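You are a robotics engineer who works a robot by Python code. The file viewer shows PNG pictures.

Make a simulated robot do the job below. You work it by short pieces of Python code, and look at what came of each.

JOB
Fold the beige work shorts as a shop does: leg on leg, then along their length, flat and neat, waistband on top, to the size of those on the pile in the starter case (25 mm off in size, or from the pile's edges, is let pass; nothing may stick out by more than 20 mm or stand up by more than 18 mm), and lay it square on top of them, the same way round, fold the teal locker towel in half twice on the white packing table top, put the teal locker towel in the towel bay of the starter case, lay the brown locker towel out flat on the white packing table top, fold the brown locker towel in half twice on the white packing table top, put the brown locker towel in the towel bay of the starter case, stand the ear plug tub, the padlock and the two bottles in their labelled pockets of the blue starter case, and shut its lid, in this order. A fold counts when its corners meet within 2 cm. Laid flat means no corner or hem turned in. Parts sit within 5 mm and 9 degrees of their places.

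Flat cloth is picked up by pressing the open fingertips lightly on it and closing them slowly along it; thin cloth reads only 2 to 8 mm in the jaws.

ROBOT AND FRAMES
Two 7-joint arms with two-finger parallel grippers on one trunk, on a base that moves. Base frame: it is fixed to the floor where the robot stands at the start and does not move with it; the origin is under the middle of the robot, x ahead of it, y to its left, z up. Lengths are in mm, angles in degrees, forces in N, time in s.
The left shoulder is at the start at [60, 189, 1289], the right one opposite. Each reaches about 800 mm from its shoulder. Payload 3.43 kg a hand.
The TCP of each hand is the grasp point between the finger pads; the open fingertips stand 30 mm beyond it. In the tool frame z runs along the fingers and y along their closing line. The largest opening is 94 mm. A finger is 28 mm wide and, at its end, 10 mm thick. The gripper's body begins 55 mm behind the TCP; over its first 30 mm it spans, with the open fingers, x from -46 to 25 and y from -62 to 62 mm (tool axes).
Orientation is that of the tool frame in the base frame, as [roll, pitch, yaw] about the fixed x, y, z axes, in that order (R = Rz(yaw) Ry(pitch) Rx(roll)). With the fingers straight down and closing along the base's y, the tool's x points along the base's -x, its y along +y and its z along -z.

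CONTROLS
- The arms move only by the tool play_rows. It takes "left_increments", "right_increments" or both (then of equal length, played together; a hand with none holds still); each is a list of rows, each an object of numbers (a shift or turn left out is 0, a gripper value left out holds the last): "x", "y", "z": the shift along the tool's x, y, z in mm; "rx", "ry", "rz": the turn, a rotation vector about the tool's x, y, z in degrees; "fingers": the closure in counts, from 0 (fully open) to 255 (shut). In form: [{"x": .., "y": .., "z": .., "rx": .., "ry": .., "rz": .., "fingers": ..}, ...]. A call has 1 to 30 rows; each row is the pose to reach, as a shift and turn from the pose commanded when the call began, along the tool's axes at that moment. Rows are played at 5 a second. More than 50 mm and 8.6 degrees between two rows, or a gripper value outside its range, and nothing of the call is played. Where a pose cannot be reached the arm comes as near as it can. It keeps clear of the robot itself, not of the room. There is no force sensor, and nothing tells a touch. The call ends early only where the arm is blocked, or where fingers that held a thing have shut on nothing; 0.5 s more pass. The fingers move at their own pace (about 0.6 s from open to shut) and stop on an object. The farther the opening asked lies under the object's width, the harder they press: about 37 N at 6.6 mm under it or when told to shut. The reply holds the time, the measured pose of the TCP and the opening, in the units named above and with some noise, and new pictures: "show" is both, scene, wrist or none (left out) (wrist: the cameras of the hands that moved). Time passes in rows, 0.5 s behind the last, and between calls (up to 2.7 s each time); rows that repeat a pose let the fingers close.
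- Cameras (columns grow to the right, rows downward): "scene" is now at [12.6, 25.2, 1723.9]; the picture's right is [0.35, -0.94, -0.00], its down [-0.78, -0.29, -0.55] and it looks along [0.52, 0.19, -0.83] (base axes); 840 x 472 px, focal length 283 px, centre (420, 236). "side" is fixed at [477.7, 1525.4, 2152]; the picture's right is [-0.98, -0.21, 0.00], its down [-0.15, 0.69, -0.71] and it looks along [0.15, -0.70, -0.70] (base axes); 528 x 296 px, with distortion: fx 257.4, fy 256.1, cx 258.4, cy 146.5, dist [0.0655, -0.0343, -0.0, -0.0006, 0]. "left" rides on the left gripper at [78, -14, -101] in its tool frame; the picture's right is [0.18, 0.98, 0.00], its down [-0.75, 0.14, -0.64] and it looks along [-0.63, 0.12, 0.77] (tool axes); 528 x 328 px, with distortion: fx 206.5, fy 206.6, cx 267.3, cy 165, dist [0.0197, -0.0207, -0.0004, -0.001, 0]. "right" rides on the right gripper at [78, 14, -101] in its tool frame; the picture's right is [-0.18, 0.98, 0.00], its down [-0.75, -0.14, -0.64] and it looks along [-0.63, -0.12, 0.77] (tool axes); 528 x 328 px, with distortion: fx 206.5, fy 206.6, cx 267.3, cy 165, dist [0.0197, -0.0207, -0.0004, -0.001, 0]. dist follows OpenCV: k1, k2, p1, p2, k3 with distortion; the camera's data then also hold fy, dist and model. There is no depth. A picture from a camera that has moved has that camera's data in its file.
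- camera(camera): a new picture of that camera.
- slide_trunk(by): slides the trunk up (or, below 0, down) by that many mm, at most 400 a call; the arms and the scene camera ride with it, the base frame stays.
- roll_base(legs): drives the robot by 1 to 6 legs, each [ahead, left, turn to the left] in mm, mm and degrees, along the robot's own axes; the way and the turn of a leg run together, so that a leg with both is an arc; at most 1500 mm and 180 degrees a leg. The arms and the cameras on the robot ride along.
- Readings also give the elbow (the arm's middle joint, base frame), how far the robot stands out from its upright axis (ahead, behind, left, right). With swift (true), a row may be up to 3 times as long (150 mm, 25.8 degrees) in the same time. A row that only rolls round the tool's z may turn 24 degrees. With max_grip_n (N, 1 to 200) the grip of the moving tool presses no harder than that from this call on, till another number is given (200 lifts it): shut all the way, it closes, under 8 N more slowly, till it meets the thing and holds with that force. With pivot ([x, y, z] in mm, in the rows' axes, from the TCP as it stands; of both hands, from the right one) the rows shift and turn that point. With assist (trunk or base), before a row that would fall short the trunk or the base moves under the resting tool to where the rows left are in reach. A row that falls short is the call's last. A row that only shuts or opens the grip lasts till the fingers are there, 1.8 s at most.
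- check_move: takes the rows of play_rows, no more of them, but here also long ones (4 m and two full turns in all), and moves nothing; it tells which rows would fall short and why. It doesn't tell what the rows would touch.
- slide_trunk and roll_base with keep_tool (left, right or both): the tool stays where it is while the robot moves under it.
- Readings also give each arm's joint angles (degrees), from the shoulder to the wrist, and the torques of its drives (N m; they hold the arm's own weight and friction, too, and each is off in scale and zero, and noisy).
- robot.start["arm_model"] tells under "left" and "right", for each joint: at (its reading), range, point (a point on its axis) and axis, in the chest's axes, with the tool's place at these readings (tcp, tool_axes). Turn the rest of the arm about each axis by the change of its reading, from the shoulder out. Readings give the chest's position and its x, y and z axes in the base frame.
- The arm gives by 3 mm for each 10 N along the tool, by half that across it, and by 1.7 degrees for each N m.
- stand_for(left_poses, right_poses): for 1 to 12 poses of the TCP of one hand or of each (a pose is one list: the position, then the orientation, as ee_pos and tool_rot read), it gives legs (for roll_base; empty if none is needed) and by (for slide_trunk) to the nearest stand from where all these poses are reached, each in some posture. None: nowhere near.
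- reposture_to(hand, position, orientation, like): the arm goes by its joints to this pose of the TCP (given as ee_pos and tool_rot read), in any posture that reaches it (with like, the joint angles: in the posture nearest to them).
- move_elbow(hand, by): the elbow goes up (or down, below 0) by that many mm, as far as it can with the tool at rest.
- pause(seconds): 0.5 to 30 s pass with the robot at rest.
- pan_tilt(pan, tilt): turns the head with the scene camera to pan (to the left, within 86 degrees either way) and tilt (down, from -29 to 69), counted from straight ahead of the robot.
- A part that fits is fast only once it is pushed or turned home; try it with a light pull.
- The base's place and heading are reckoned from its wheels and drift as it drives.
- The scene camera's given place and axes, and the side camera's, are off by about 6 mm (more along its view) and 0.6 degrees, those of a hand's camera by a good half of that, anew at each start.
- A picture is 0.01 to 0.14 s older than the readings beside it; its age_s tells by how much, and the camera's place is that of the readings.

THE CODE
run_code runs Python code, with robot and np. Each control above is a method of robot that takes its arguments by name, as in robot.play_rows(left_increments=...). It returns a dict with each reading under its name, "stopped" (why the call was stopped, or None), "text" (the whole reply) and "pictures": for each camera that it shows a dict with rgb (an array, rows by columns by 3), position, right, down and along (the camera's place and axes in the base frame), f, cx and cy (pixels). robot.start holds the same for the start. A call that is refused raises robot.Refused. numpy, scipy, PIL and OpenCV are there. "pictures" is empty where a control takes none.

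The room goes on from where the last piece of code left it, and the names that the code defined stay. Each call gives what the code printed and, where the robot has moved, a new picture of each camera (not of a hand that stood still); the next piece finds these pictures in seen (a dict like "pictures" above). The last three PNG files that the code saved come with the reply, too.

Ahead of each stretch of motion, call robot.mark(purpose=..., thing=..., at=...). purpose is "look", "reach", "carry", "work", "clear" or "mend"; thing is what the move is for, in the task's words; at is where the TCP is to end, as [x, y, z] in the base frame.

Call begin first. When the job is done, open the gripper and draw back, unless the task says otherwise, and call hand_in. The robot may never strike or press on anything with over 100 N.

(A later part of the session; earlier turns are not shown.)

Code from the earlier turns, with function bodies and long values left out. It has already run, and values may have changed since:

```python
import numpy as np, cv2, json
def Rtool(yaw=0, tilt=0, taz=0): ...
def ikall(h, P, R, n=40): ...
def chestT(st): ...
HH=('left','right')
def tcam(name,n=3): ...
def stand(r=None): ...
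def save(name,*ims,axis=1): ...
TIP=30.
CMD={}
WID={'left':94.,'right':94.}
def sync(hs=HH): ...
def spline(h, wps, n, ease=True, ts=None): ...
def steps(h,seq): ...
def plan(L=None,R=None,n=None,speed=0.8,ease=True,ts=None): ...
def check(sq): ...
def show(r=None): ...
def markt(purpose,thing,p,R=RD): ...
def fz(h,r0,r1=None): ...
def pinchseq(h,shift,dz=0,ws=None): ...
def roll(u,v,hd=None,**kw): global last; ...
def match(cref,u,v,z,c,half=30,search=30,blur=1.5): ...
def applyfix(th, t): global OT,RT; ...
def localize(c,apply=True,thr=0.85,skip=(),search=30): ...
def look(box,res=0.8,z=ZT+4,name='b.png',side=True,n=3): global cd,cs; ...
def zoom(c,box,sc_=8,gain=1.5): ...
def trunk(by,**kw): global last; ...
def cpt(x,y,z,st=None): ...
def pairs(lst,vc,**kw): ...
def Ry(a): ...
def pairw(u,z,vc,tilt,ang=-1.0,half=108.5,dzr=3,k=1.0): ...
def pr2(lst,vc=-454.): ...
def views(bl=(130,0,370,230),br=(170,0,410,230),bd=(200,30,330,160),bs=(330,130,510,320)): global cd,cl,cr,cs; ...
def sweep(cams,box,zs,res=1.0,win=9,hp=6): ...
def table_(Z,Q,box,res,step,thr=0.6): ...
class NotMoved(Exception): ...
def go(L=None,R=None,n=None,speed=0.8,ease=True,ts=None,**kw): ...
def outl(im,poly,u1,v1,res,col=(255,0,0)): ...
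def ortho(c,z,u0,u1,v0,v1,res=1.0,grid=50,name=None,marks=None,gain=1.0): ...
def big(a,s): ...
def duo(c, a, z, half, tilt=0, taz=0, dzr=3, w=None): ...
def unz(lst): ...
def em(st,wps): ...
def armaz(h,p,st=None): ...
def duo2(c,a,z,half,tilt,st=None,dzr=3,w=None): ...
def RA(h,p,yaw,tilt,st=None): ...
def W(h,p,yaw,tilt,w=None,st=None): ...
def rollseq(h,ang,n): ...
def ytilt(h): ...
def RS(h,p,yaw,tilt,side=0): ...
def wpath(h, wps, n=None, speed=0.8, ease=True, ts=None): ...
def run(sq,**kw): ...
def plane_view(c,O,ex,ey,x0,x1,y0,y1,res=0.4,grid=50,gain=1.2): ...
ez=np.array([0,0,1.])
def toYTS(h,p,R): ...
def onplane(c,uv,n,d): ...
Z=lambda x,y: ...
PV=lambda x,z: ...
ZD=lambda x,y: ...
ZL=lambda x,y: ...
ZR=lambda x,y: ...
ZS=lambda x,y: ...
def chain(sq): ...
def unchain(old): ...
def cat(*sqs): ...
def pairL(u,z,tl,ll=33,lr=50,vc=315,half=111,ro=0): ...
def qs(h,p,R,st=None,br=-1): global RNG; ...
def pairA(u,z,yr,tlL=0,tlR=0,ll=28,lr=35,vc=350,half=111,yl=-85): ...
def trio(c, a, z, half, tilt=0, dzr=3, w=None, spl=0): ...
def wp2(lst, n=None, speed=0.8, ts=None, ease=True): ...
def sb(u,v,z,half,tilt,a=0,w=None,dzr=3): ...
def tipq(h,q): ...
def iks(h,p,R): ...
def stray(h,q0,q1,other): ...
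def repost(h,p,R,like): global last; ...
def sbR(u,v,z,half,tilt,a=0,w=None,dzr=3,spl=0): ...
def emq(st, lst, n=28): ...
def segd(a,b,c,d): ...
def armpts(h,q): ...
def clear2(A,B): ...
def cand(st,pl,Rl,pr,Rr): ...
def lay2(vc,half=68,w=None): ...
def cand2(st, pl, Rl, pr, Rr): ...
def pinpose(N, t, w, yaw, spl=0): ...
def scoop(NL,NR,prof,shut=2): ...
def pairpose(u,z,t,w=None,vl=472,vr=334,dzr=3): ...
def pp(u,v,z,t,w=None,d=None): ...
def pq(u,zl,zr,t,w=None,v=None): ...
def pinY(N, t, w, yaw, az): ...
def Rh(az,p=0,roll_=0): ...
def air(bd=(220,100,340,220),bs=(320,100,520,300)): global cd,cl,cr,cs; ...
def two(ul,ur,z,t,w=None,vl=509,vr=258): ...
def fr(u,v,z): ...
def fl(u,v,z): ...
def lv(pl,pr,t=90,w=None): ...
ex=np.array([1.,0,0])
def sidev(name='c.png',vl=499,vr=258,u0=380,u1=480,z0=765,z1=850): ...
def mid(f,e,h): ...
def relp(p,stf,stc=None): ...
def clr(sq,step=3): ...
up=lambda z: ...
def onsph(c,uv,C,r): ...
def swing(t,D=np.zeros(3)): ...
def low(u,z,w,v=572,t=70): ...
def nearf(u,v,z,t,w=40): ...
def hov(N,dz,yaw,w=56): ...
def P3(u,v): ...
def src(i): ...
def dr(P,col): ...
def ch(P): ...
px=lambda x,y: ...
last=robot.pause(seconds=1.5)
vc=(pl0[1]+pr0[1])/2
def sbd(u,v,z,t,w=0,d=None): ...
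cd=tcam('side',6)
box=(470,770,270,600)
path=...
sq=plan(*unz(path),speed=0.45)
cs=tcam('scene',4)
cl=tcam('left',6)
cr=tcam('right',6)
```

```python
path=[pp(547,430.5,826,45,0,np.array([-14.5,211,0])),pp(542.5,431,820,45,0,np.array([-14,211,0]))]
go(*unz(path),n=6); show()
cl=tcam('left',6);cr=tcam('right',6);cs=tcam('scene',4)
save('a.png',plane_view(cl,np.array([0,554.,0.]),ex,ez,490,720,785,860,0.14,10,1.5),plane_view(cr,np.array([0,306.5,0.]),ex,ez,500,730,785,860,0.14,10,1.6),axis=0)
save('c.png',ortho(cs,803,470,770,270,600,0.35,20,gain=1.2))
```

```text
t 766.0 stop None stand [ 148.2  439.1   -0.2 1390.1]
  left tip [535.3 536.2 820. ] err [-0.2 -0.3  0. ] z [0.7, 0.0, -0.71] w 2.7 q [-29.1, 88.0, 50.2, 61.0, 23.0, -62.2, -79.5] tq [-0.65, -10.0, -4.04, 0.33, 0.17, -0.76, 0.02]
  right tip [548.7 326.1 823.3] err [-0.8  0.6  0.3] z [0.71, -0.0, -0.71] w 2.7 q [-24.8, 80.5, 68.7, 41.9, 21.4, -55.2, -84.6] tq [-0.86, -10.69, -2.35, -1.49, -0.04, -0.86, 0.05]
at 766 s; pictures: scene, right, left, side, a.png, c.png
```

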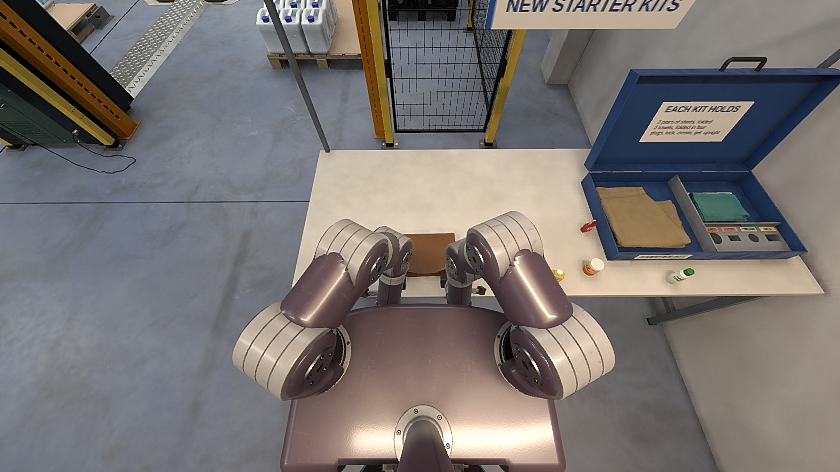

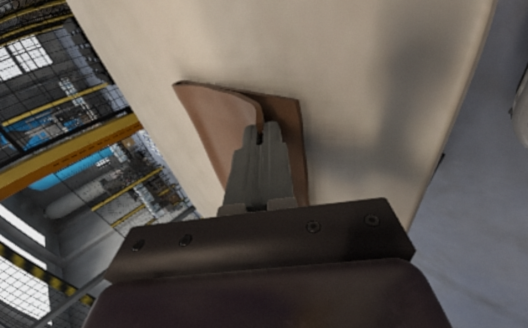

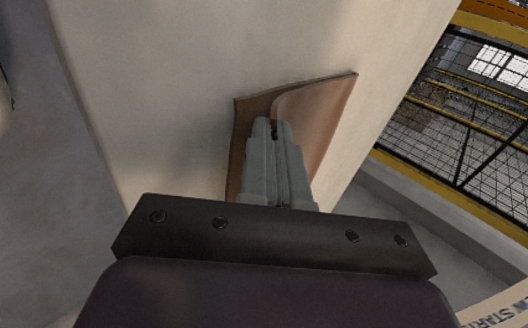

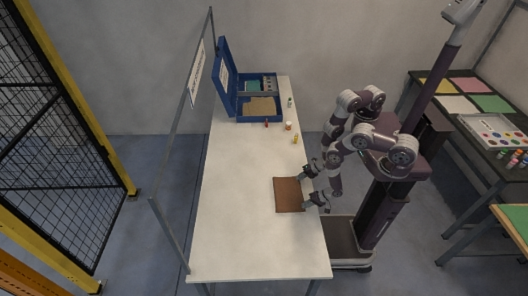

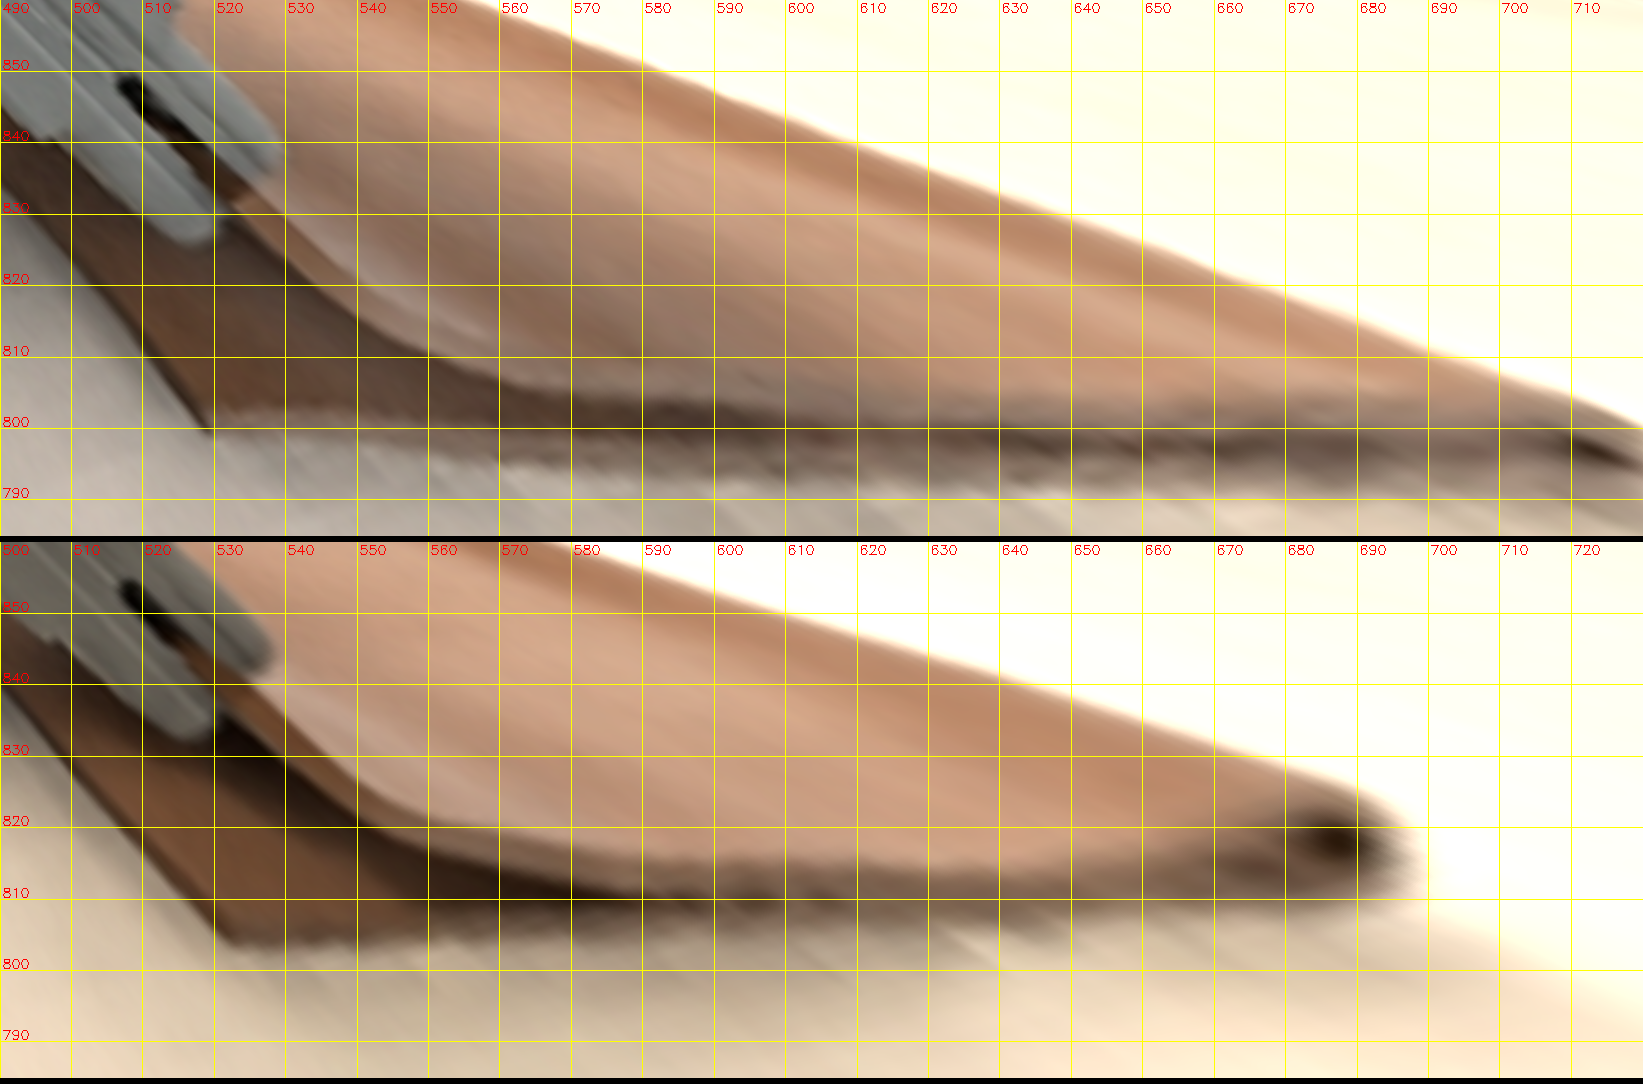

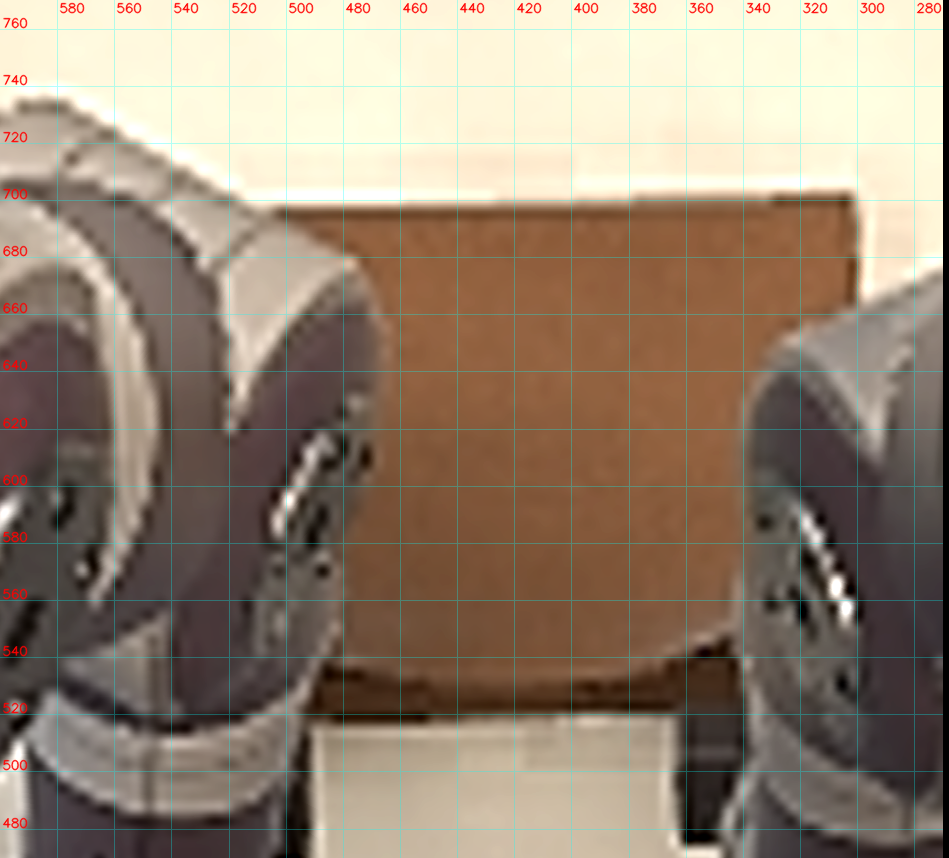

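```python
def side2(v,z,t,w=0,ul=537,ur=680,dzr=3.5):
    # closing along v; t>0: fingers point toward -v
    return (np.array([ul,v,z],float),Rtool(0,t,-90),w),(np.array([ur,v,z+dzr],float),Rtool(180,t,-90),w)
def cand3(st,pl,Rl,pr,Rr):
    Rs,o=chestT(st); S={}
    for h,p,R in(('left',pl,Rl),('right',pr,Rr)):
        s=[x for x in ikall(h,Rs.T@(np.array(p,float)-R[:,2]*TIP-o),Rs.T@R,40)]
        if not s: return None
        S[h]=min(s,key=lambda x:abs(x[0][2]-38)+0.1*abs(x[0][4]))[0]
    return S['left'],S['right'],float(np.min(clear2(armpts('left',S['left']),armpts('right',S['right']))))
res=[]
for H in (15,30,45,60):
  for bu in range(180,480,40):
    for bv in range(60,520,40):
      for zc in (1300,1390):
        st=np.array([bu,bv,H,zc],float); out=[]
        for v,z,t in ((315,802,-5),(440,890,12),(535,818,25)):
            a,b=side2(v,z,t); c=cand3(st,a[0],a[1],b[0],b[1])
            if c is None: break
            out.append(c)
        if len(out)==3: res.append((min(c[2] for c in out),H,bu,bv,zc,[(int(c[0][4]),int(c[0][5]),int(c[1][4]),int(c[1][5]),int(c[2])) for c in out]))
res.sort(key=lambda r:-r[0]); print(len(res))
for r in res[:25]: print(r)
```

```text
182
(143.0, 60, 300, 420, 1300, [(-6, 35, -10, -24, 143), (45, 16, 46, -14, 143), (57, 29, -36, 24, 143)])
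(143.0, 60, 340, 380, 1300, [(-11, 21, -8, -36, 143), (77, 12, 32, -15, 143), (63, 26, -23, 27, 143)])
(143.0, 60, 340, 380, 1390, [(-8, 27, -7, -38, 143), (-88, -11, 28, -17, 143), (56, 28, -23, 28, 143)])
(143.0, 60, 340, 420, 1300, [(-8, 26, -8, -31, 143), (77, 11, 26, -22, 143), (73, 25, -36, 20, 143)])
(143.0, 60, 340, 420, 1390, [(-8, 28, -9, -27, 143), (-88, -11, 24, -23, 143), (66, 26, -32, 23, 143)])
(143.0, 60, 340, 460, 1300, [(-6, 32, -8, -26, 143), (71, 11, 21, -30, 143), (83, 25, -57, 16, 143)])
(143.0, 60, 340, 460, 1390, [(-6, 35, -9, -23, 143), (85, 11, 20, -31, 143), (76, 25, -50, 17, 143)])
(143.0, 60, 340, 500, 1300, [(-5, 38, -9, -20, 143), (60, 12, -159, 35, 143), (-89, -24, 86, -15, 143)])
(143.0, 60, 380, 420, 1300, [(-10, 20, -7, -31, 143), (-62, -13, 17, -28, 143), (85, 24, -33, 17, 143)])
(143.0, 60, 380, 460, 1390, [(-7, 27, -7, -27, 143), (-54, -13, 22, -26, 143), (-84, -24, -49, 14, 143)])
(143.0, 60, 380, 500, 1390, [(-5, 37, -7, -21, 143), (-62, -11, 28, -24, 143), (-76, -25, 88, -12, 143)])
(142.0, 45, 300, 460, 1300, [(-5, 38, -12, -22, 142), (65, 12, 52, -13, 143), (-89, -25, -33, 27, 143)])
(142.0, 45, 300, 460, 1390, [(-4, 44, -11, -23, 142), (78, 11, 43, -14, 143), (82, 25, -32, 28, 142)])
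(142.0, 45, 300, 500, 1300, [(-4, 42, -15, -16, 142), (52, 13, 36, -19, 143), (-84, -24, -47, 22, 143)])
(142.0, 60, 260, 420, 1300, [(-6, 38, 162, 16, 142), (31, 23, 62, -12, 143), (47, 34, -37, 27, 142)])
(142.0, 60, 260, 460, 1300, [(-5, 47, -18, -14, 142), (29, 24, 47, -15, 143), (52, 31, -48, 24, 143)])
(142.0, 60, 300, 380, 1300, [(-8, 29, -22, -13, 142), (45, 16, 57, -10, 143), (49, 31, -27, 29, 142)])
(142.0, 60, 300, 380, 1390, [(-8, 28, -21, -13, 142), (52, 15, -139, 14, 143), (45, 34, -24, 32, 142)])
(142.0, 60, 300, 420, 1390, [(-6, 35, -12, -22, 142), (50, 15, -147, 19, 143), (54, 30, -35, 25, 143)])
(142.0, 60, 300, 460, 1300, [(-6, 38, -13, -18, 142), (41, 17, 32, -20, 143), (65, 27, -53, 20, 143)])
(142.0, 60, 300, 500, 1300, [(-5, 44, -16, -13, 142), (40, 17, 26, -26, 142), (70, 26, -75, 18, 143)])
(142.0, 60, 340, 300, 1300, [(-25, 10, -7, -39, 143), (64, 13, -60, 7, 143), (42, 33, -12, 43, 142)])
(142.0, 60, 340, 300, 1390, [(-18, 14, -11, -25, 143), (77, 12, -85, 6, 143), (39, 35, -12, 43, 142)])
(142.0, 60, 340, 340, 1300, [(-16, 15, -9, -30, 142), (73, 12, 62, -8, 143), (52, 29, -17, 33, 143)])
(142.0, 60, 340, 340, 1390, [(-11, 22, -13, -21, 143), (87, 12, 39, -11, 143), (44, 33, -15, 38, 142)])
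at 766 s; pictures: none, as the robot has not moved
```

```python
def cand4(st,a,b):
    Rs,o=chestT(st); S={}
    for h,(p,R) in(('left',a[:2]),('right',b[:2])):
        pc=Rs.T@(np.array(p,float)-R[:,2]*TIP-o)
        if pc[0]<290: return None
        s=[x for x in ikall(h,pc,Rs.T@R,40) if x[0][5]>0 and abs(x[0][4])<100 and 15<x[0][2]<55]
        if not s: return None
        S[h]=min(s,key=lambda x:abs(x[0][2]-36))[0]
    return S['left'],S['right'],float(np.min(clear2(armpts('left',S['left']),armpts('right',S['right']))))
res=[]
for H in (10,20,30,40,50):
  for bu in range(140,380,20):
    for bv in range(0,480,30):
      for zc in (1310,1390):
        st=np.array([bu,bv,H,zc],float); out=[]
        for v,z,t in ((311,802,-6),(327,802,0),(372,862,10),(420,818,24)):
            a,b=side2(v,z,t); c=cand4(st,a,b)
            if c is None: break
            out.append(c)
        if len(out)==4:
            q6=np.array([[c[0][5],c[1][5]] for c in out]); sc_=min(q6.min()-5,55-q6.max(),(min(c[2] for c in out)-120)*0.6,min(min(c[0][3],c[1][3]) for c in out)-22)
            res.append((round(sc_,1),H,bu,bv,zc,[(int(c[0][4]),int(c[0][5]),int(c[1][4]),int(c[1][5]),int(c[2])) for c in out]))
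res.sort(key=lambda r:-r[0]); print(len(res))
for r in res[:20]: print(r)
```

```text
5
(np.float64(0.5), 30, 200, 300, 1310, [(-11, 26, 52, 7, 140), (0, 20, 0, 10, 138), (38, 15, -18, 26, 135), (63, 26, -20, 54, 126)])
(np.float64(0.3), 30, 180, 330, 1310, [(-8, 37, 37, 9, 138), (0, 28, 0, 12, 137), (31, 18, -20, 25, 134), (57, 28, -21, 54, 124)])
(-3.6, 20, 180, 390, 1310, [(-7, 37, 30, 11, 137), (0, 30, 0, 12, 136), (37, 15, -20, 26, 131), (80, 23, -24, 51, 114)])
(-4.2, 20, 200, 360, 1310, [(-9, 30, 34, 10, 138), (0, 20, 0, 12, 136), (52, 11, -20, 25, 130), (84, 23, -22, 54, 113)])
(-4.2, 20, 220, 330, 1310, [(-13, 21, 47, 7, 140), (0, 11, 0, 10, 138), (85, 9, -18, 26, 121), (91, 23, -20, 53, 113)])
at 766 s; pictures: none, as the robot has not moved
```

```python
def srch(poses,zcs=(1310,1390),Hs=(20,30,40,50,60)):
    res=[]
    for H in Hs:
      for bu in range(140,440,25):
        for bv in range(-30,560,30):
          for zc in zcs:
            st=np.array([bu,bv,H,zc],float); out=[]
            for v,z,t in poses:
                a,b=side2(v,z,t); c=cand4(st,a,b)
                if c is None: break
                out.append(c)
            if len(out)==len(poses):
                q6=np.array([[c[0][5],c[1][5]] for c in out]); sc_=min(q6.min()-5,55-q6.max(),(min(c[2] for c in out)-120)*0.6,min(min(c[0][3],c[1][3]) for c in out)-22)
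                res.append((round(float(sc_),1),H,bu,bv,zc,[(int(c[0][4]),int(c[0][5]),int(c[1][4]),int(c[1][5]),int(c[2])) for c in out]))
    res.sort(key=lambda r:-r[0]); return res
r1=srch([(311,802,-6),(327,802,0),(410,882,4)]); r2=srch([(410,882,8),(490,855,18),(535,818,24)])
for r in r1[:14]: print(r)
print()
for r in r2[:14]: print(r)
```

```text
(6.6, 40, 215, 150, 1390, [(-14, 24, 23, 11, 138), (0, 20, 0, 20, 136), (11, 20, -3, 38, 131)])
(6.6, 50, 240, 90, 1390, [(-18, 19, 20, 11, 139), (0, 20, 0, 22, 137), (8, 27, -3, 38, 134)])
(6.2, 30, 190, 300, 1390, [(-10, 31, 30, 11, 137), (0, 23, 0, 16, 134), (15, 14, -7, 25, 133)])
(6.2, 50, 215, 120, 1310, [(-15, 22, 24, 11, 138), (0, 22, 0, 15, 138), (7, 29, -3, 40, 131)])
(6.1, 50, 215, 120, 1390, [(-13, 26, 24, 11, 138), (0, 26, 0, 19, 136), (6, 34, -3, 36, 133)])
(6.0, 40, 215, 120, 1310, [(-21, 16, 19, 13, 137), (0, 15, 0, 22, 135), (10, 21, -3, 43, 130)])
(6.0, 50, 215, 60, 1310, [(-15, 23, 15, 15, 137), (0, 26, 0, 27, 134), (5, 38, -2, 48, 130)])
(5.9, 50, 240, 60, 1310, [(-18, 18, 21, 10, 139), (0, 20, 0, 25, 136), (7, 29, -2, 45, 133)])
(5.4, 30, 165, 330, 1310, [(-8, 39, 27, 12, 136), (0, 30, 0, 13, 136), (10, 22, -7, 27, 129)])
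(5.4, 40, 190, 180, 1310, [(-14, 24, 23, 12, 137), (0, 24, 0, 18, 135), (9, 24, -4, 37, 129)])
(5.3, 60, 265, 30, 1390, [(-16, 21, 20, 10, 140), (0, 28, 0, 23, 138), (5, 38, -2, 43, 136)])
(5.2, 50, 215, 90, 1310, [(-15, 22, 25, 10, 139), (0, 23, 0, 22, 136), (6, 32, -3, 42, 131)])
(5.1, 60, 190, 90, 1310, [(-10, 34, 26, 10, 138), (0, 38, 0, 17, 137), (4, 48, -3, 38, 131)])
(4.8, 30, 165, 300, 1310, [(-9, 36, 28, 11, 136), (0, 29, 0, 16, 134), (11, 20, -6, 30, 128)])

(1.8, 30, 140, 510, 1310, [(11, 38, -22, 20, 131), (36, 29, -28, 35, 128), (43, 35, -27, 48, 123)])
(1.0, 30, 165, 450, 1310, [(15, 28, -22, 19, 134), (48, 24, -24, 39, 128), (50, 31, -22, 54, 124)])
(0.0, 30, 140, 480, 1310, [(12, 35, -22, 20, 132), (35, 31, -24, 40, 124), (44, 34, -24, 53, 120)])
(-1.8, 20, 190, 480, 1310, [(20, 19, -23, 19, 134), (77, 17, -24, 37, 121), (79, 24, -23, 51, 117)])
(-2.4, 20, 165, 510, 1310, [(13, 28, -20, 22, 130), (55, 20, -25, 39, 124), (71, 24, -25, 51, 116)])
(-4.2, 20, 140, 540, 1310, [(10, 37, -19, 24, 126), (42, 24, -25, 41, 119), (61, 26, -25, 53, 113)])
(-4.2, 20, 215, 450, 1310, [(31, 13, -25, 16, 137), (91, 17, -23, 37, 118), (89, 23, -21, 53, 113)])
(-4.8, 20, 165, 540, 1310, [(12, 31, -22, 20, 131), (49, 21, -29, 34, 129), (70, 24, -25, 52, 112)])
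(-4.8, 20, 190, 510, 1310, [(17, 21, -27, 17, 135), (73, 17, -27, 35, 124), (86, 23, -24, 50, 112)])
at 766 s; pictures: none, as the robot has not moved
```

```python
def side2(v,z,t,w=0,ul=533,ur=683,dzr=3.5):
    return (np.array([ul,v,z],float),Rtool(0,t,-90),w),(np.array([ur,v,z+dzr],float),Rtool(180,t,-90),w)
r0_=srch([(311,802,-6),(327,802,0),(372,862,8),(420,818,15)],Hs=(30,40,50,60,70))
r2=srch([(410,882,8),(490,855,12),(535,818,15)],Hs=(30,40,50,60,70))
r1=srch([(311,802,-6),(327,802,0),(410,882,6)],Hs=(30,40,50,60,70),zcs=(1390,))
for rr in (r0_,r1,r2):
    for r in rr[:12]: print(r)
    print()
```

```text
(6.6, 30, 165, 330, 1310, [(-8, 37, 25, 13, 142), (0, 28, 0, 13, 142), (21, 21, -15, 26, 137), (42, 22, -17, 42, 131)])
(6.4, 30, 165, 360, 1310, [(-7, 42, 28, 12, 143), (0, 30, 0, 14, 141), (18, 23, -17, 25, 137), (41, 22, -20, 38, 133)])
(5.4, 40, 165, 270, 1310, [(-9, 36, 33, 10, 144), (0, 31, 0, 11, 144), (16, 29, -14, 27, 139), (30, 30, -15, 45, 132)])
(5.1, 40, 165, 240, 1310, [(-9, 36, 32, 10, 144), (0, 27, 0, 15, 142), (16, 28, -11, 32, 135), (28, 32, -14, 48, 131)])
(4.4, 30, 190, 300, 1310, [(-11, 28, 37, 9, 145), (0, 22, 0, 13, 143), (28, 16, -15, 25, 140), (49, 19, -16, 43, 133)])
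(4.2, 30, 165, 300, 1310, [(-9, 34, 27, 12, 142), (0, 27, 0, 17, 140), (23, 20, -12, 31, 134), (41, 22, -15, 48, 127)])
(4.0, 50, 165, 210, 1310, [(-10, 35, 37, 8, 145), (0, 35, 0, 11, 145), (14, 34, -12, 28, 139), (21, 43, -14, 46, 134)])
(3.6, 30, 190, 270, 1310, [(-13, 23, 36, 9, 145), (0, 18, 0, 14, 143), (30, 15, -12, 31, 136), (46, 20, -13, 51, 128)])
(2.4, 40, 190, 240, 1310, [(-11, 28, 46, 7, 146), (0, 22, 0, 12, 144), (22, 21, -13, 27, 141), (33, 27, -13, 49, 133)])
(2.2, 40, 190, 210, 1310, [(-13, 25, 42, 7, 146), (0, 24, 0, 14, 144), (22, 21, -10, 33, 137), (29, 30, -12, 52, 132)])
(1.9, 30, 215, 240, 1310, [(-20, 16, 48, 6, 147), (0, 12, 0, 12, 145), (47, 10, -11, 31, 133), (56, 17, -12, 49, 130)])
(1.8, 50, 190, 180, 1310, [(-12, 29, 49, 6, 147), (0, 31, 0, 13, 145), (16, 29, -11, 29, 141), (22, 39, -12, 50, 135)])

(7.1, 50, 215, 120, 1390, [(-14, 24, 22, 12, 144), (0, 24, 0, 20, 142), (9, 34, -5, 39, 139)])
(6.1, 50, 215, 150, 1390, [(-14, 25, 25, 11, 145), (0, 23, 0, 17, 143), (11, 28, -6, 35, 140)])
(5.9, 60, 265, 30, 1390, [(-14, 24, 19, 10, 147), (0, 25, 0, 24, 144), (7, 40, -3, 46, 142)])
(5.8, 40, 215, 180, 1390, [(-13, 25, 27, 10, 145), (0, 19, 0, 17, 143), (19, 18, -6, 35, 139)])
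(4.8, 40, 240, 150, 1390, [(-20, 17, 27, 9, 146), (0, 13, 0, 18, 144), (24, 14, -5, 40, 138)])
(4.6, 40, 190, 180, 1390, [(-13, 26, 21, 13, 142), (0, 27, 0, 21, 140), (15, 22, -6, 40, 135)])
(4.5, 30, 190, 270, 1390, [(-12, 26, 35, 9, 145), (0, 20, 0, 18, 140), (26, 13, -8, 33, 133)])
(3.3, 30, 215, 270, 1390, [(-11, 27, 40, 8, 146), (0, 15, 0, 14, 143), (36, 10, -8, 29, 135)])
(3.2, 60, 265, 60, 1390, [(-16, 20, 28, 8, 147), (0, 26, 0, 18, 146), (8, 36, -4, 38, 144)])
(2.9, 40, 190, 210, 1390, [(-11, 30, 41, 7, 146), (0, 23, 0, 18, 141), (14, 24, -6, 37, 135)])
(2.5, 30, 215, 210, 1390, [(-20, 16, 24, 12, 144), (0, 13, 0, 25, 136), (33, 10, -5, 43, 128)])
(2.0, 40, 215, 210, 1390, [(-15, 22, 46, 7, 147), (0, 21, 0, 14, 144), (21, 16, -7, 33, 139)])

(9.6, 50, 215, 300, 1310, [(20, 23, -25, 14, 147), (24, 29, -15, 32, 142), (26, 33, -12, 44, 140)])
(9.5, 40, 215, 330, 1310, [(28, 16, -22, 17, 146), (39, 19, -14, 35, 140), (39, 23, -13, 45, 138)])
(9.0, 50, 165, 330, 1310, [(14, 34, -21, 19, 143), (19, 38, -16, 33, 139), (21, 42, -14, 44, 135)])
(8.9, 50, 240, 270, 1310, [(27, 17, -22, 15, 148), (28, 24, -12, 35, 143), (26, 33, -11, 46, 141)])
(8.8, 40, 190, 360, 1310, [(19, 23, -23, 17, 144), (30, 23, -16, 34, 138), (33, 27, -14, 46, 135)])
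(8.4, 30, 190, 420, 1310, [(22, 19, -23, 18, 143), (46, 16, -18, 32, 137), (49, 19, -16, 41, 134)])
(8.2, 60, 240, 240, 1310, [(17, 26, -25, 13, 148), (19, 35, -13, 32, 144), (20, 40, -10, 46, 142)])
(7.8, 40, 165, 390, 1310, [(15, 30, -22, 19, 142), (26, 27, -17, 34, 136), (30, 30, -16, 43, 133)])
(7.2, 30, 165, 450, 1310, [(15, 27, -22, 20, 140), (31, 22, -19, 33, 134), (42, 22, -18, 41, 132)])
(6.9, 50, 190, 300, 1310, [(17, 28, -20, 18, 145), (21, 34, -14, 34, 140), (23, 38, -12, 48, 136)])
(6.6, 60, 290, 210, 1310, [(25, 18, -24, 11, 149), (23, 28, -10, 32, 147), (21, 37, -8, 48, 145)])
(6.0, 30, 190, 390, 1310, [(25, 17, -19, 21, 141), (46, 16, -16, 35, 135), (47, 20, -14, 48, 130)])
at 766 s; pictures: none, as the robot has not moved
```

```python
def cand5(st,a,b,sg):
    Rs,o=chestT(st); S={}
    for h,(p,R) in(('left',a[:2]),('right',b[:2])):
        pc=Rs.T@(np.array(p,float)-R[:,2]*TIP-o); wc=Rs.T@(np.array(p,float)-R[:,2]*235-o)
        if wc[0]<215: return None
        s=[x for x in ikall(h,pc,Rs.T@R,40) if x[0][5]*sg>0 and abs(x[0][4])<100 and 22<x[0][2]<62]
        if not s: return None
        S[h]=min(s,key=lambda x:abs(x[0][2]-42))[0]
    return S['left'],S['right'],float(np.min(clear2(armpts('left',S['left']),armpts('right',S['right']))))
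def srch2(poses,zcs=(1390,),Hs=(40,50,60,70)):
    res=[]
    for H in Hs:
      for bu in range(140,400,25):
        for bv in range(-210,450,30):
          for zc in zcs:
            st=np.array([bu,bv,H,zc],float); out=[]
            for v,z,t,sg in poses:
                a,b=side2(v,z,t); c=cand5(st,a,b,sg)
                if c is None: break
                out.append(c)
            if len(out)==len(poses):
                q6=np.array([[c[0][5],c[1][5]] for c in out]); sc_=min(np.abs(q6).min()-5,55-q6.max(),(min(c[2] for c in out)-120)*0.6,min(min(c[0][3],c[1][3]) for c in out)-22)
                res.append((round(float(sc_),1),H,bu,bv,zc,[(int(c[0][4]),int(c[0][5]),int(c[1][4]),int(c[1][5]),int(c[2])) for c in out]))
    res.sort(key=lambda r:-r[0]); return res
ra=srch2([(548,802,6,1),(532,802,0,1),(440,890,-30,-1)]); rb=srch2([(440,890,-30,-1),(370,850,-38,-1),(320,822,-42,-1)]); rc=srch2([(548,802,6,1),(532,802,0,1),(440,890,-30,-1),(320,822,-40,-1)],zcs=(1310,1390))
for rr in (ra,rb,rc):
    for r in rr[:12]: print(r)
    print()
```

```text
(13.9, 70, 390, -30, 1390, [(77, -23, -23, -18, 150), (73, -35, -17, -44, 150), (80, -41, -20, -56, 150)])
(12.4, 70, 365, -30, 1390, [(85, -24, -31, -17, 149), (78, -35, -22, -41, 150), (85, -40, -25, -53, 150)])
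(11.0, 60, 365, 0, 1390, [(69, -27, -35, -16, 149), (76, -37, -23, -40, 150), (89, -41, -25, -52, 150)])
(11.0, 70, 340, 0, 1390, [(94, -25, -31, -22, 150), (90, -36, -27, -44, 150), (98, -42, -32, -54, 150)])
(10.7, 60, 315, 0, 1390, [(99, -26, -53, -15, 148), (92, -36, -35, -35, 150), (97, -42, -36, -46, 150)])
(9.4, 60, 340, 0, 1390, [(82, -26, -49, -14, 149), (86, -36, -28, -38, 150), (99, -42, -30, -49, 150)])
(8.5, 50, 290, 0, 1390, [(93, -27, -93, -13, 145), (92, -37, -47, -28, 148), (99, -42, -46, -37, 149)])
(8.2, 50, 340, 30, 1390, [(71, -29, -61, -13, 148), (82, -38, -31, -36, 150), (98, -42, -33, -48, 150)])
(8.1, 40, 315, 30, 1390, [(69, -30, -85, -13, 142), (83, -38, -44, -29, 140), (97, -41, -43, -38, 143)])
(7.7, 70, 365, -60, 1390, [(99, -23, -42, -12, 149), (79, -33, -23, -35, 150), (83, -39, -23, -49, 150)])
(7.5, 60, 390, -30, 1390, [(60, -27, -34, -12, 150), (65, -38, -19, -36, 150), (76, -42, -19, -50, 150)])
(7.2, 50, 315, 0, 1390, [(79, -27, -88, -12, 146), (87, -37, -44, -27, 148), (95, -42, -38, -40, 150)])
at 766 s; pictures: none, as the robot has not moved
```

```python
yd=np.array([np.cos(np.radians(45)),0,np.sin(np.radians(45))]); zd=np.array([np.sin(np.radians(45)),0,-np.cos(np.radians(45))])
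sq={}
for h in HH:
    p,R=CMD[h]; sg=1 if h=='left' else -1
    sq[h]=[(p+yd*3,R,13),(p+yd*6,R,15),(p+yd*6,R,15)]
    old=chain({h:sq[h]})
    sq[h]+=spline(h,[(p+yd*6-zd*22,R,15),(p+yd*10-zd*40+[12,0,40],Ry(-36)@Rtool(-90*sg),24)],7)
    unchain(old)
markt('clear','brown locker towel',sq['left'][-1][0],sq['left'][-1][1]); print(clr(sq,3))
run(sq); show()
cl=tcam('left',5);cr=tcam('right',5);cs=tcam('scene',6);cd=tcam('side',6)
save('a.png',zoom(cl,(130,10,370,190),3.8,1.5),zoom(cr,(165,10,405,190),3.8,1.6))
save('b.png',ortho(cl,805,490,730,480,590,0.25,10,gain=1.4),ortho(cr,808,490,730,280,390,0.25,10,gain=1.4),ortho(cs,803,490,730,280,580,0.35,20,gain=1.2))
```

```text
[(186, -62, -53), (161, -64, -58), (169, -58, -50), (172, -56, -49)]
t 768.3 stop None stand [ 148.2  439.1   -0.2 1390.1]
  left tip [525.8 536.1 896.1] err [-0.5 -0.4  0.7] z [0.59, -0.0, -0.81] w 22.8 q [-26.3, 64.0, 55.4, 82.0, 18.3, -55.9, -78.5] tq [-0.26, -10.48, -5.28, 1.32, 0.25, -0.49, -0.03]
  right tip [539.2 325.2 898.8] err [-1.1 -0.3  0.5] z [0.59, 0.0, -0.81] w 23.5 q [-22.3, 52.3, 76.4, 63.2, 17.6, -47.2, -84.0] tq [-0.98, -10.38, -3.44, -0.73, -0.04, -0.75, 0.02]
at 768 s; pictures: scene, right, left, side, a.png, b.png
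```

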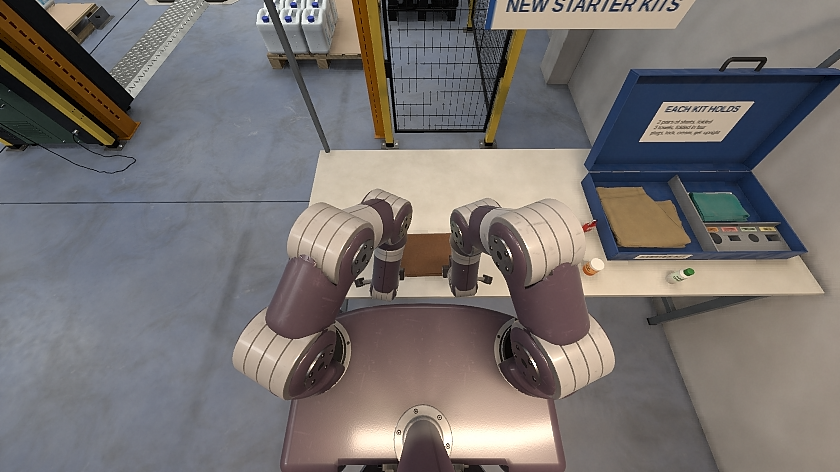

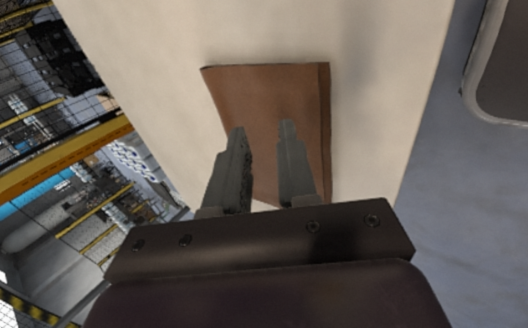

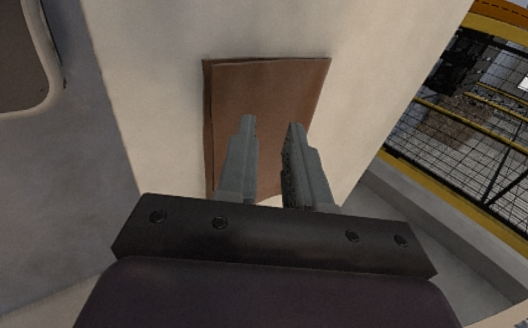

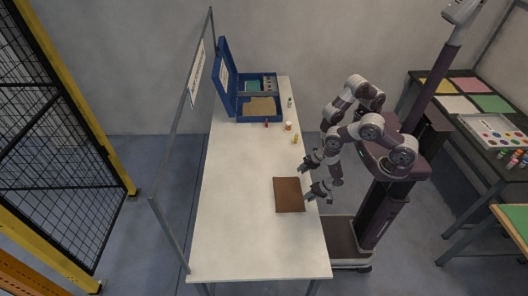

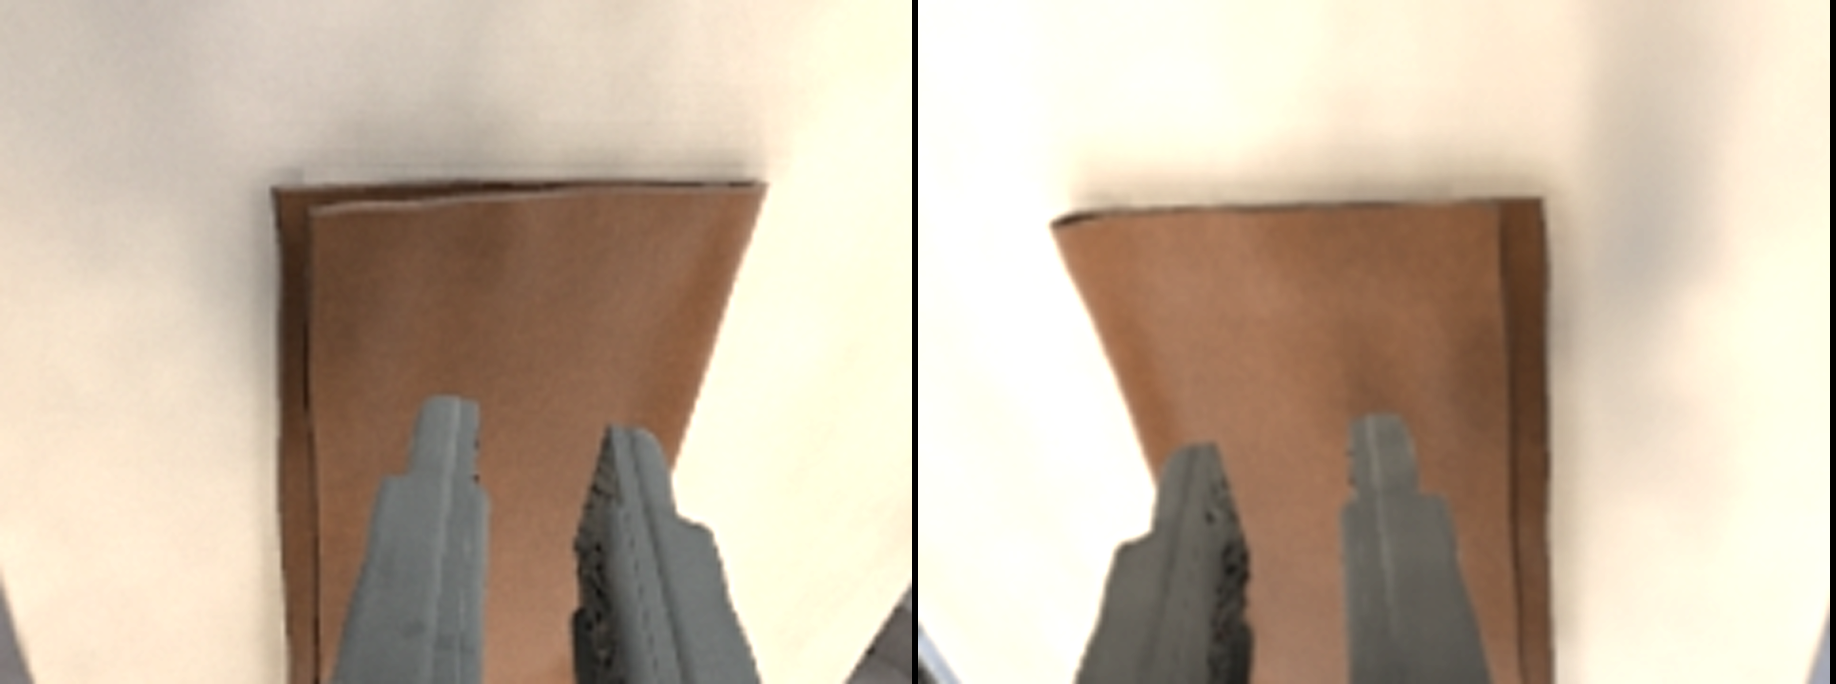

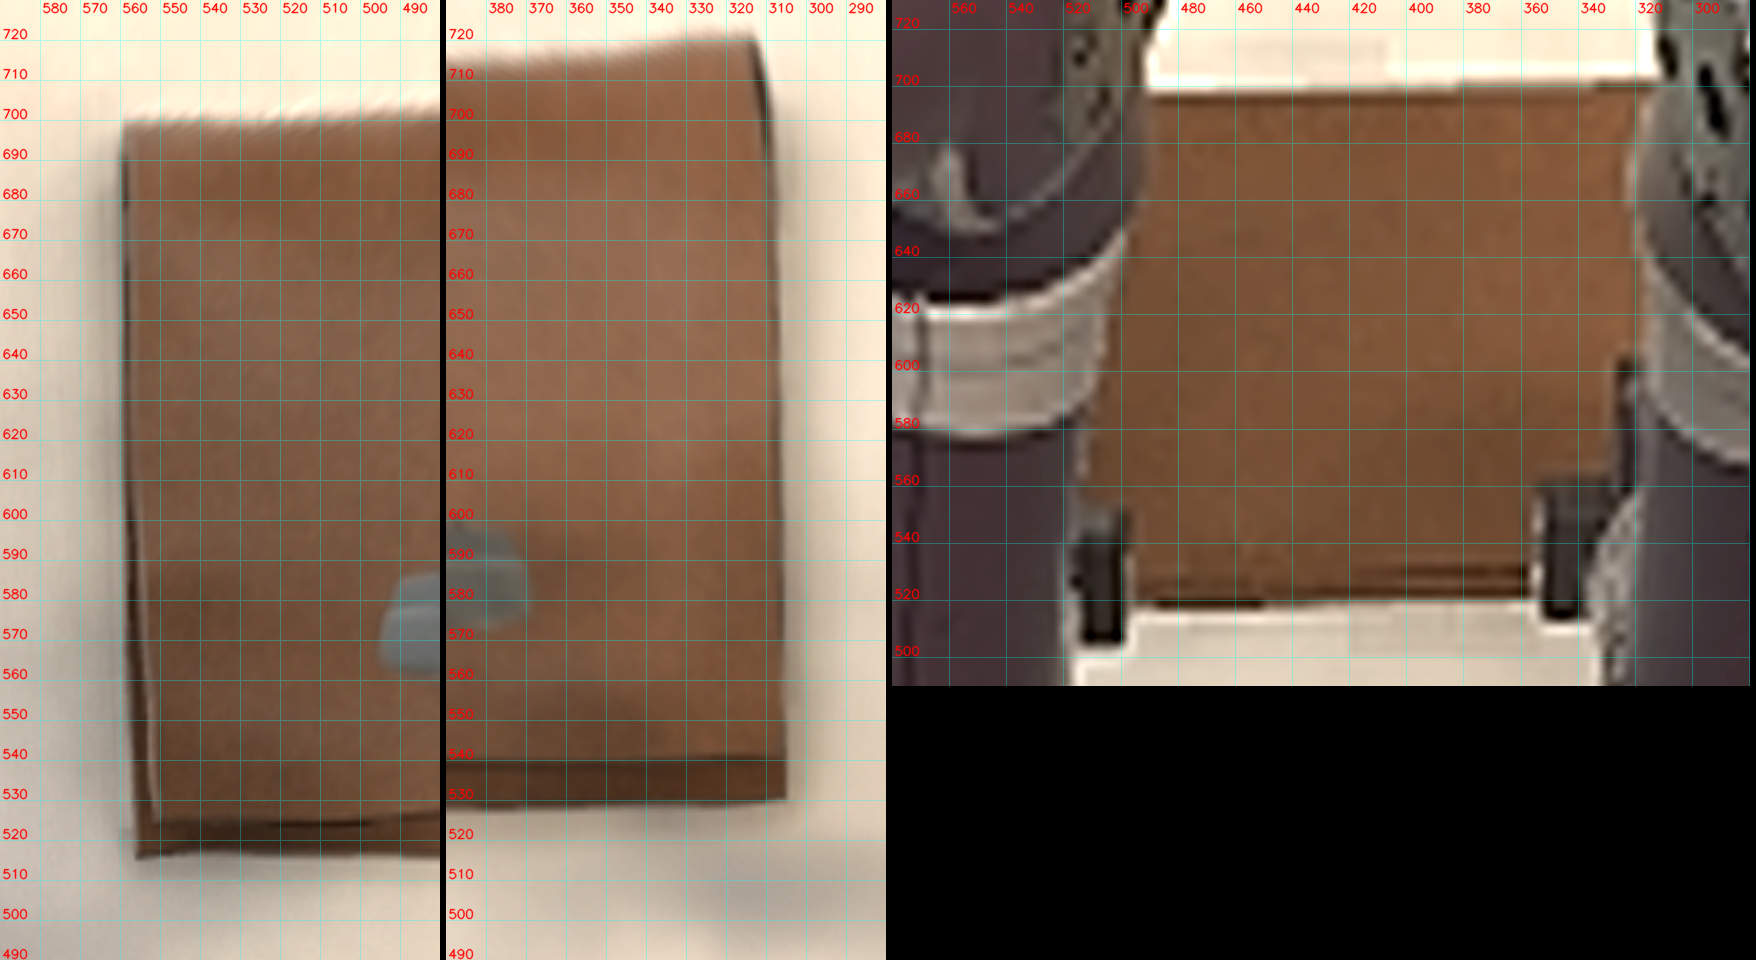

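```python
stf=np.array([168,345,30,1310.]); dh=stand()[2]-30
pl=relp([537,318,935],stf); pr=relp([687,318,938],stf); print(pl,pr)
markt('reach','brown locker towel',(537,327,803),Rtool(0))
L=wpath('left',[((500,390,930),-60,14,34),(pl,0+dh,-2,38)],speed=0.7); 
Rr=wpath('right',[((565,240,932),120,14,34),(pr,180+dh,-4,38)],speed=0.7); n=max(len(L),len(Rr))
sq={'left':wpath('left',[((500,400,930),-60,14,34),(pl,0+dh,-2,38)],n=n,ts=[0.55,1]),'right':wpath('right',[((565,230,932),120,12,34),(pr,180+dh,-4,38)],n=n,ts=[0.55,1])}
print(n,[steps(h,sq[h]) for h in HH],clr(sq,2),check(sq))
print([round(np.linalg.norm(a[0]-b[0])) for a,b in zip(sq['left'],sq['right'])])
```

```text
[453.3 229.9 935. ] [582.9 154.3 938. ]
17 [np.float64(0.6531189419493592), np.float64(0.624868988761201)] [(193, -51, -42), (214, -42, -32), (217, -33, -22), (207, -20, -9), (190, -9, 1), (171, 2, 8), (155, 18, 15), (142, 36, 24), (139, 36, 27)] every row is in reach
[211, 211, 210, 208, 204, 200, 195, 189, 183, 177, 170, 163, 157, 153, 151, 150, 150]
at 768 s; pictures: scene, side
```

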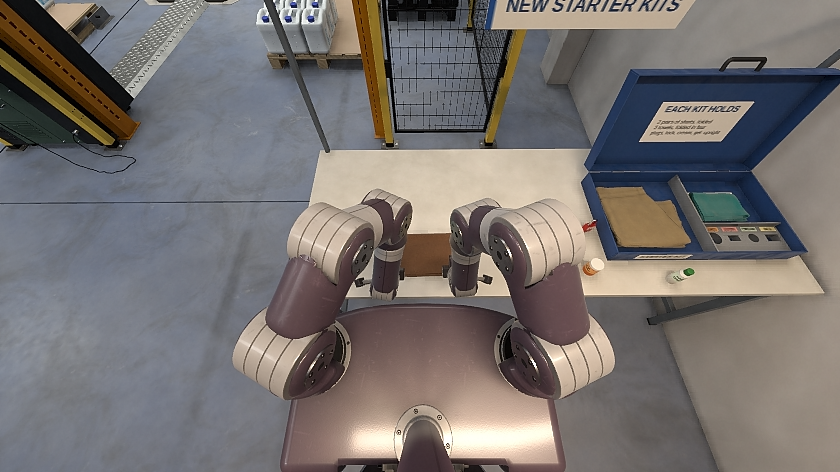

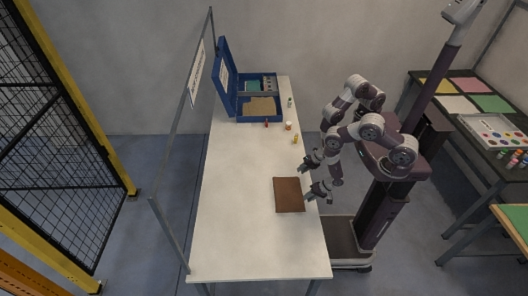

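```python
run(sq)
roll(168,345,30)
trunk(-80)
cs=tcam('scene',5); cs=localize(cs,search=40,skip=('shNL','towL','towR'),apply=False); show()
cl=tcam('left',5);cr=tcam('right',5)
save('a.png',ortho(cl,804,490,730,270,400,0.25,10,gain=1.4),ortho(cr,807,490,730,270,400,0.25,10,gain=1.4),ortho(cs,803,490,730,280,580,0.35,20,gain=1.2)); print(cl['position'],cr['position'])
```

```text
too few landmarks ['tabFL 0.92'] [[447.9 913.8]] [[442. 925.]]
t 775.9 stop None stand [ 168.3  338.5   29.  1316.6]
  left tip [535.4 307.9 855.8] err [0. 0. 0.] z [-0.03, 0.02, -1.0] w 37.7 q [-58.5, 74.7, 19.8, 56.4, -0.4, 31.0, 28.6] tq [-0.21, -15.69, -10.74, -2.47, 0.03, 0.1, 0.01]
  right tip [684.8 306.  858.6] err [0. 0. 0.] z [-0.06, -0.02, -1.0] w 38.8 q [13.7, 56.9, 43.1, 62.4, -0.2, 21.4, -163.4] tq [-0.81, -14.6, -6.17, -2.99, -0.13, 0.19, -0.02]
[461.7 290.4 990.5] [769.7 293.2 984. ]
at 776 s; pictures: scene, right, left, side, a.png
```

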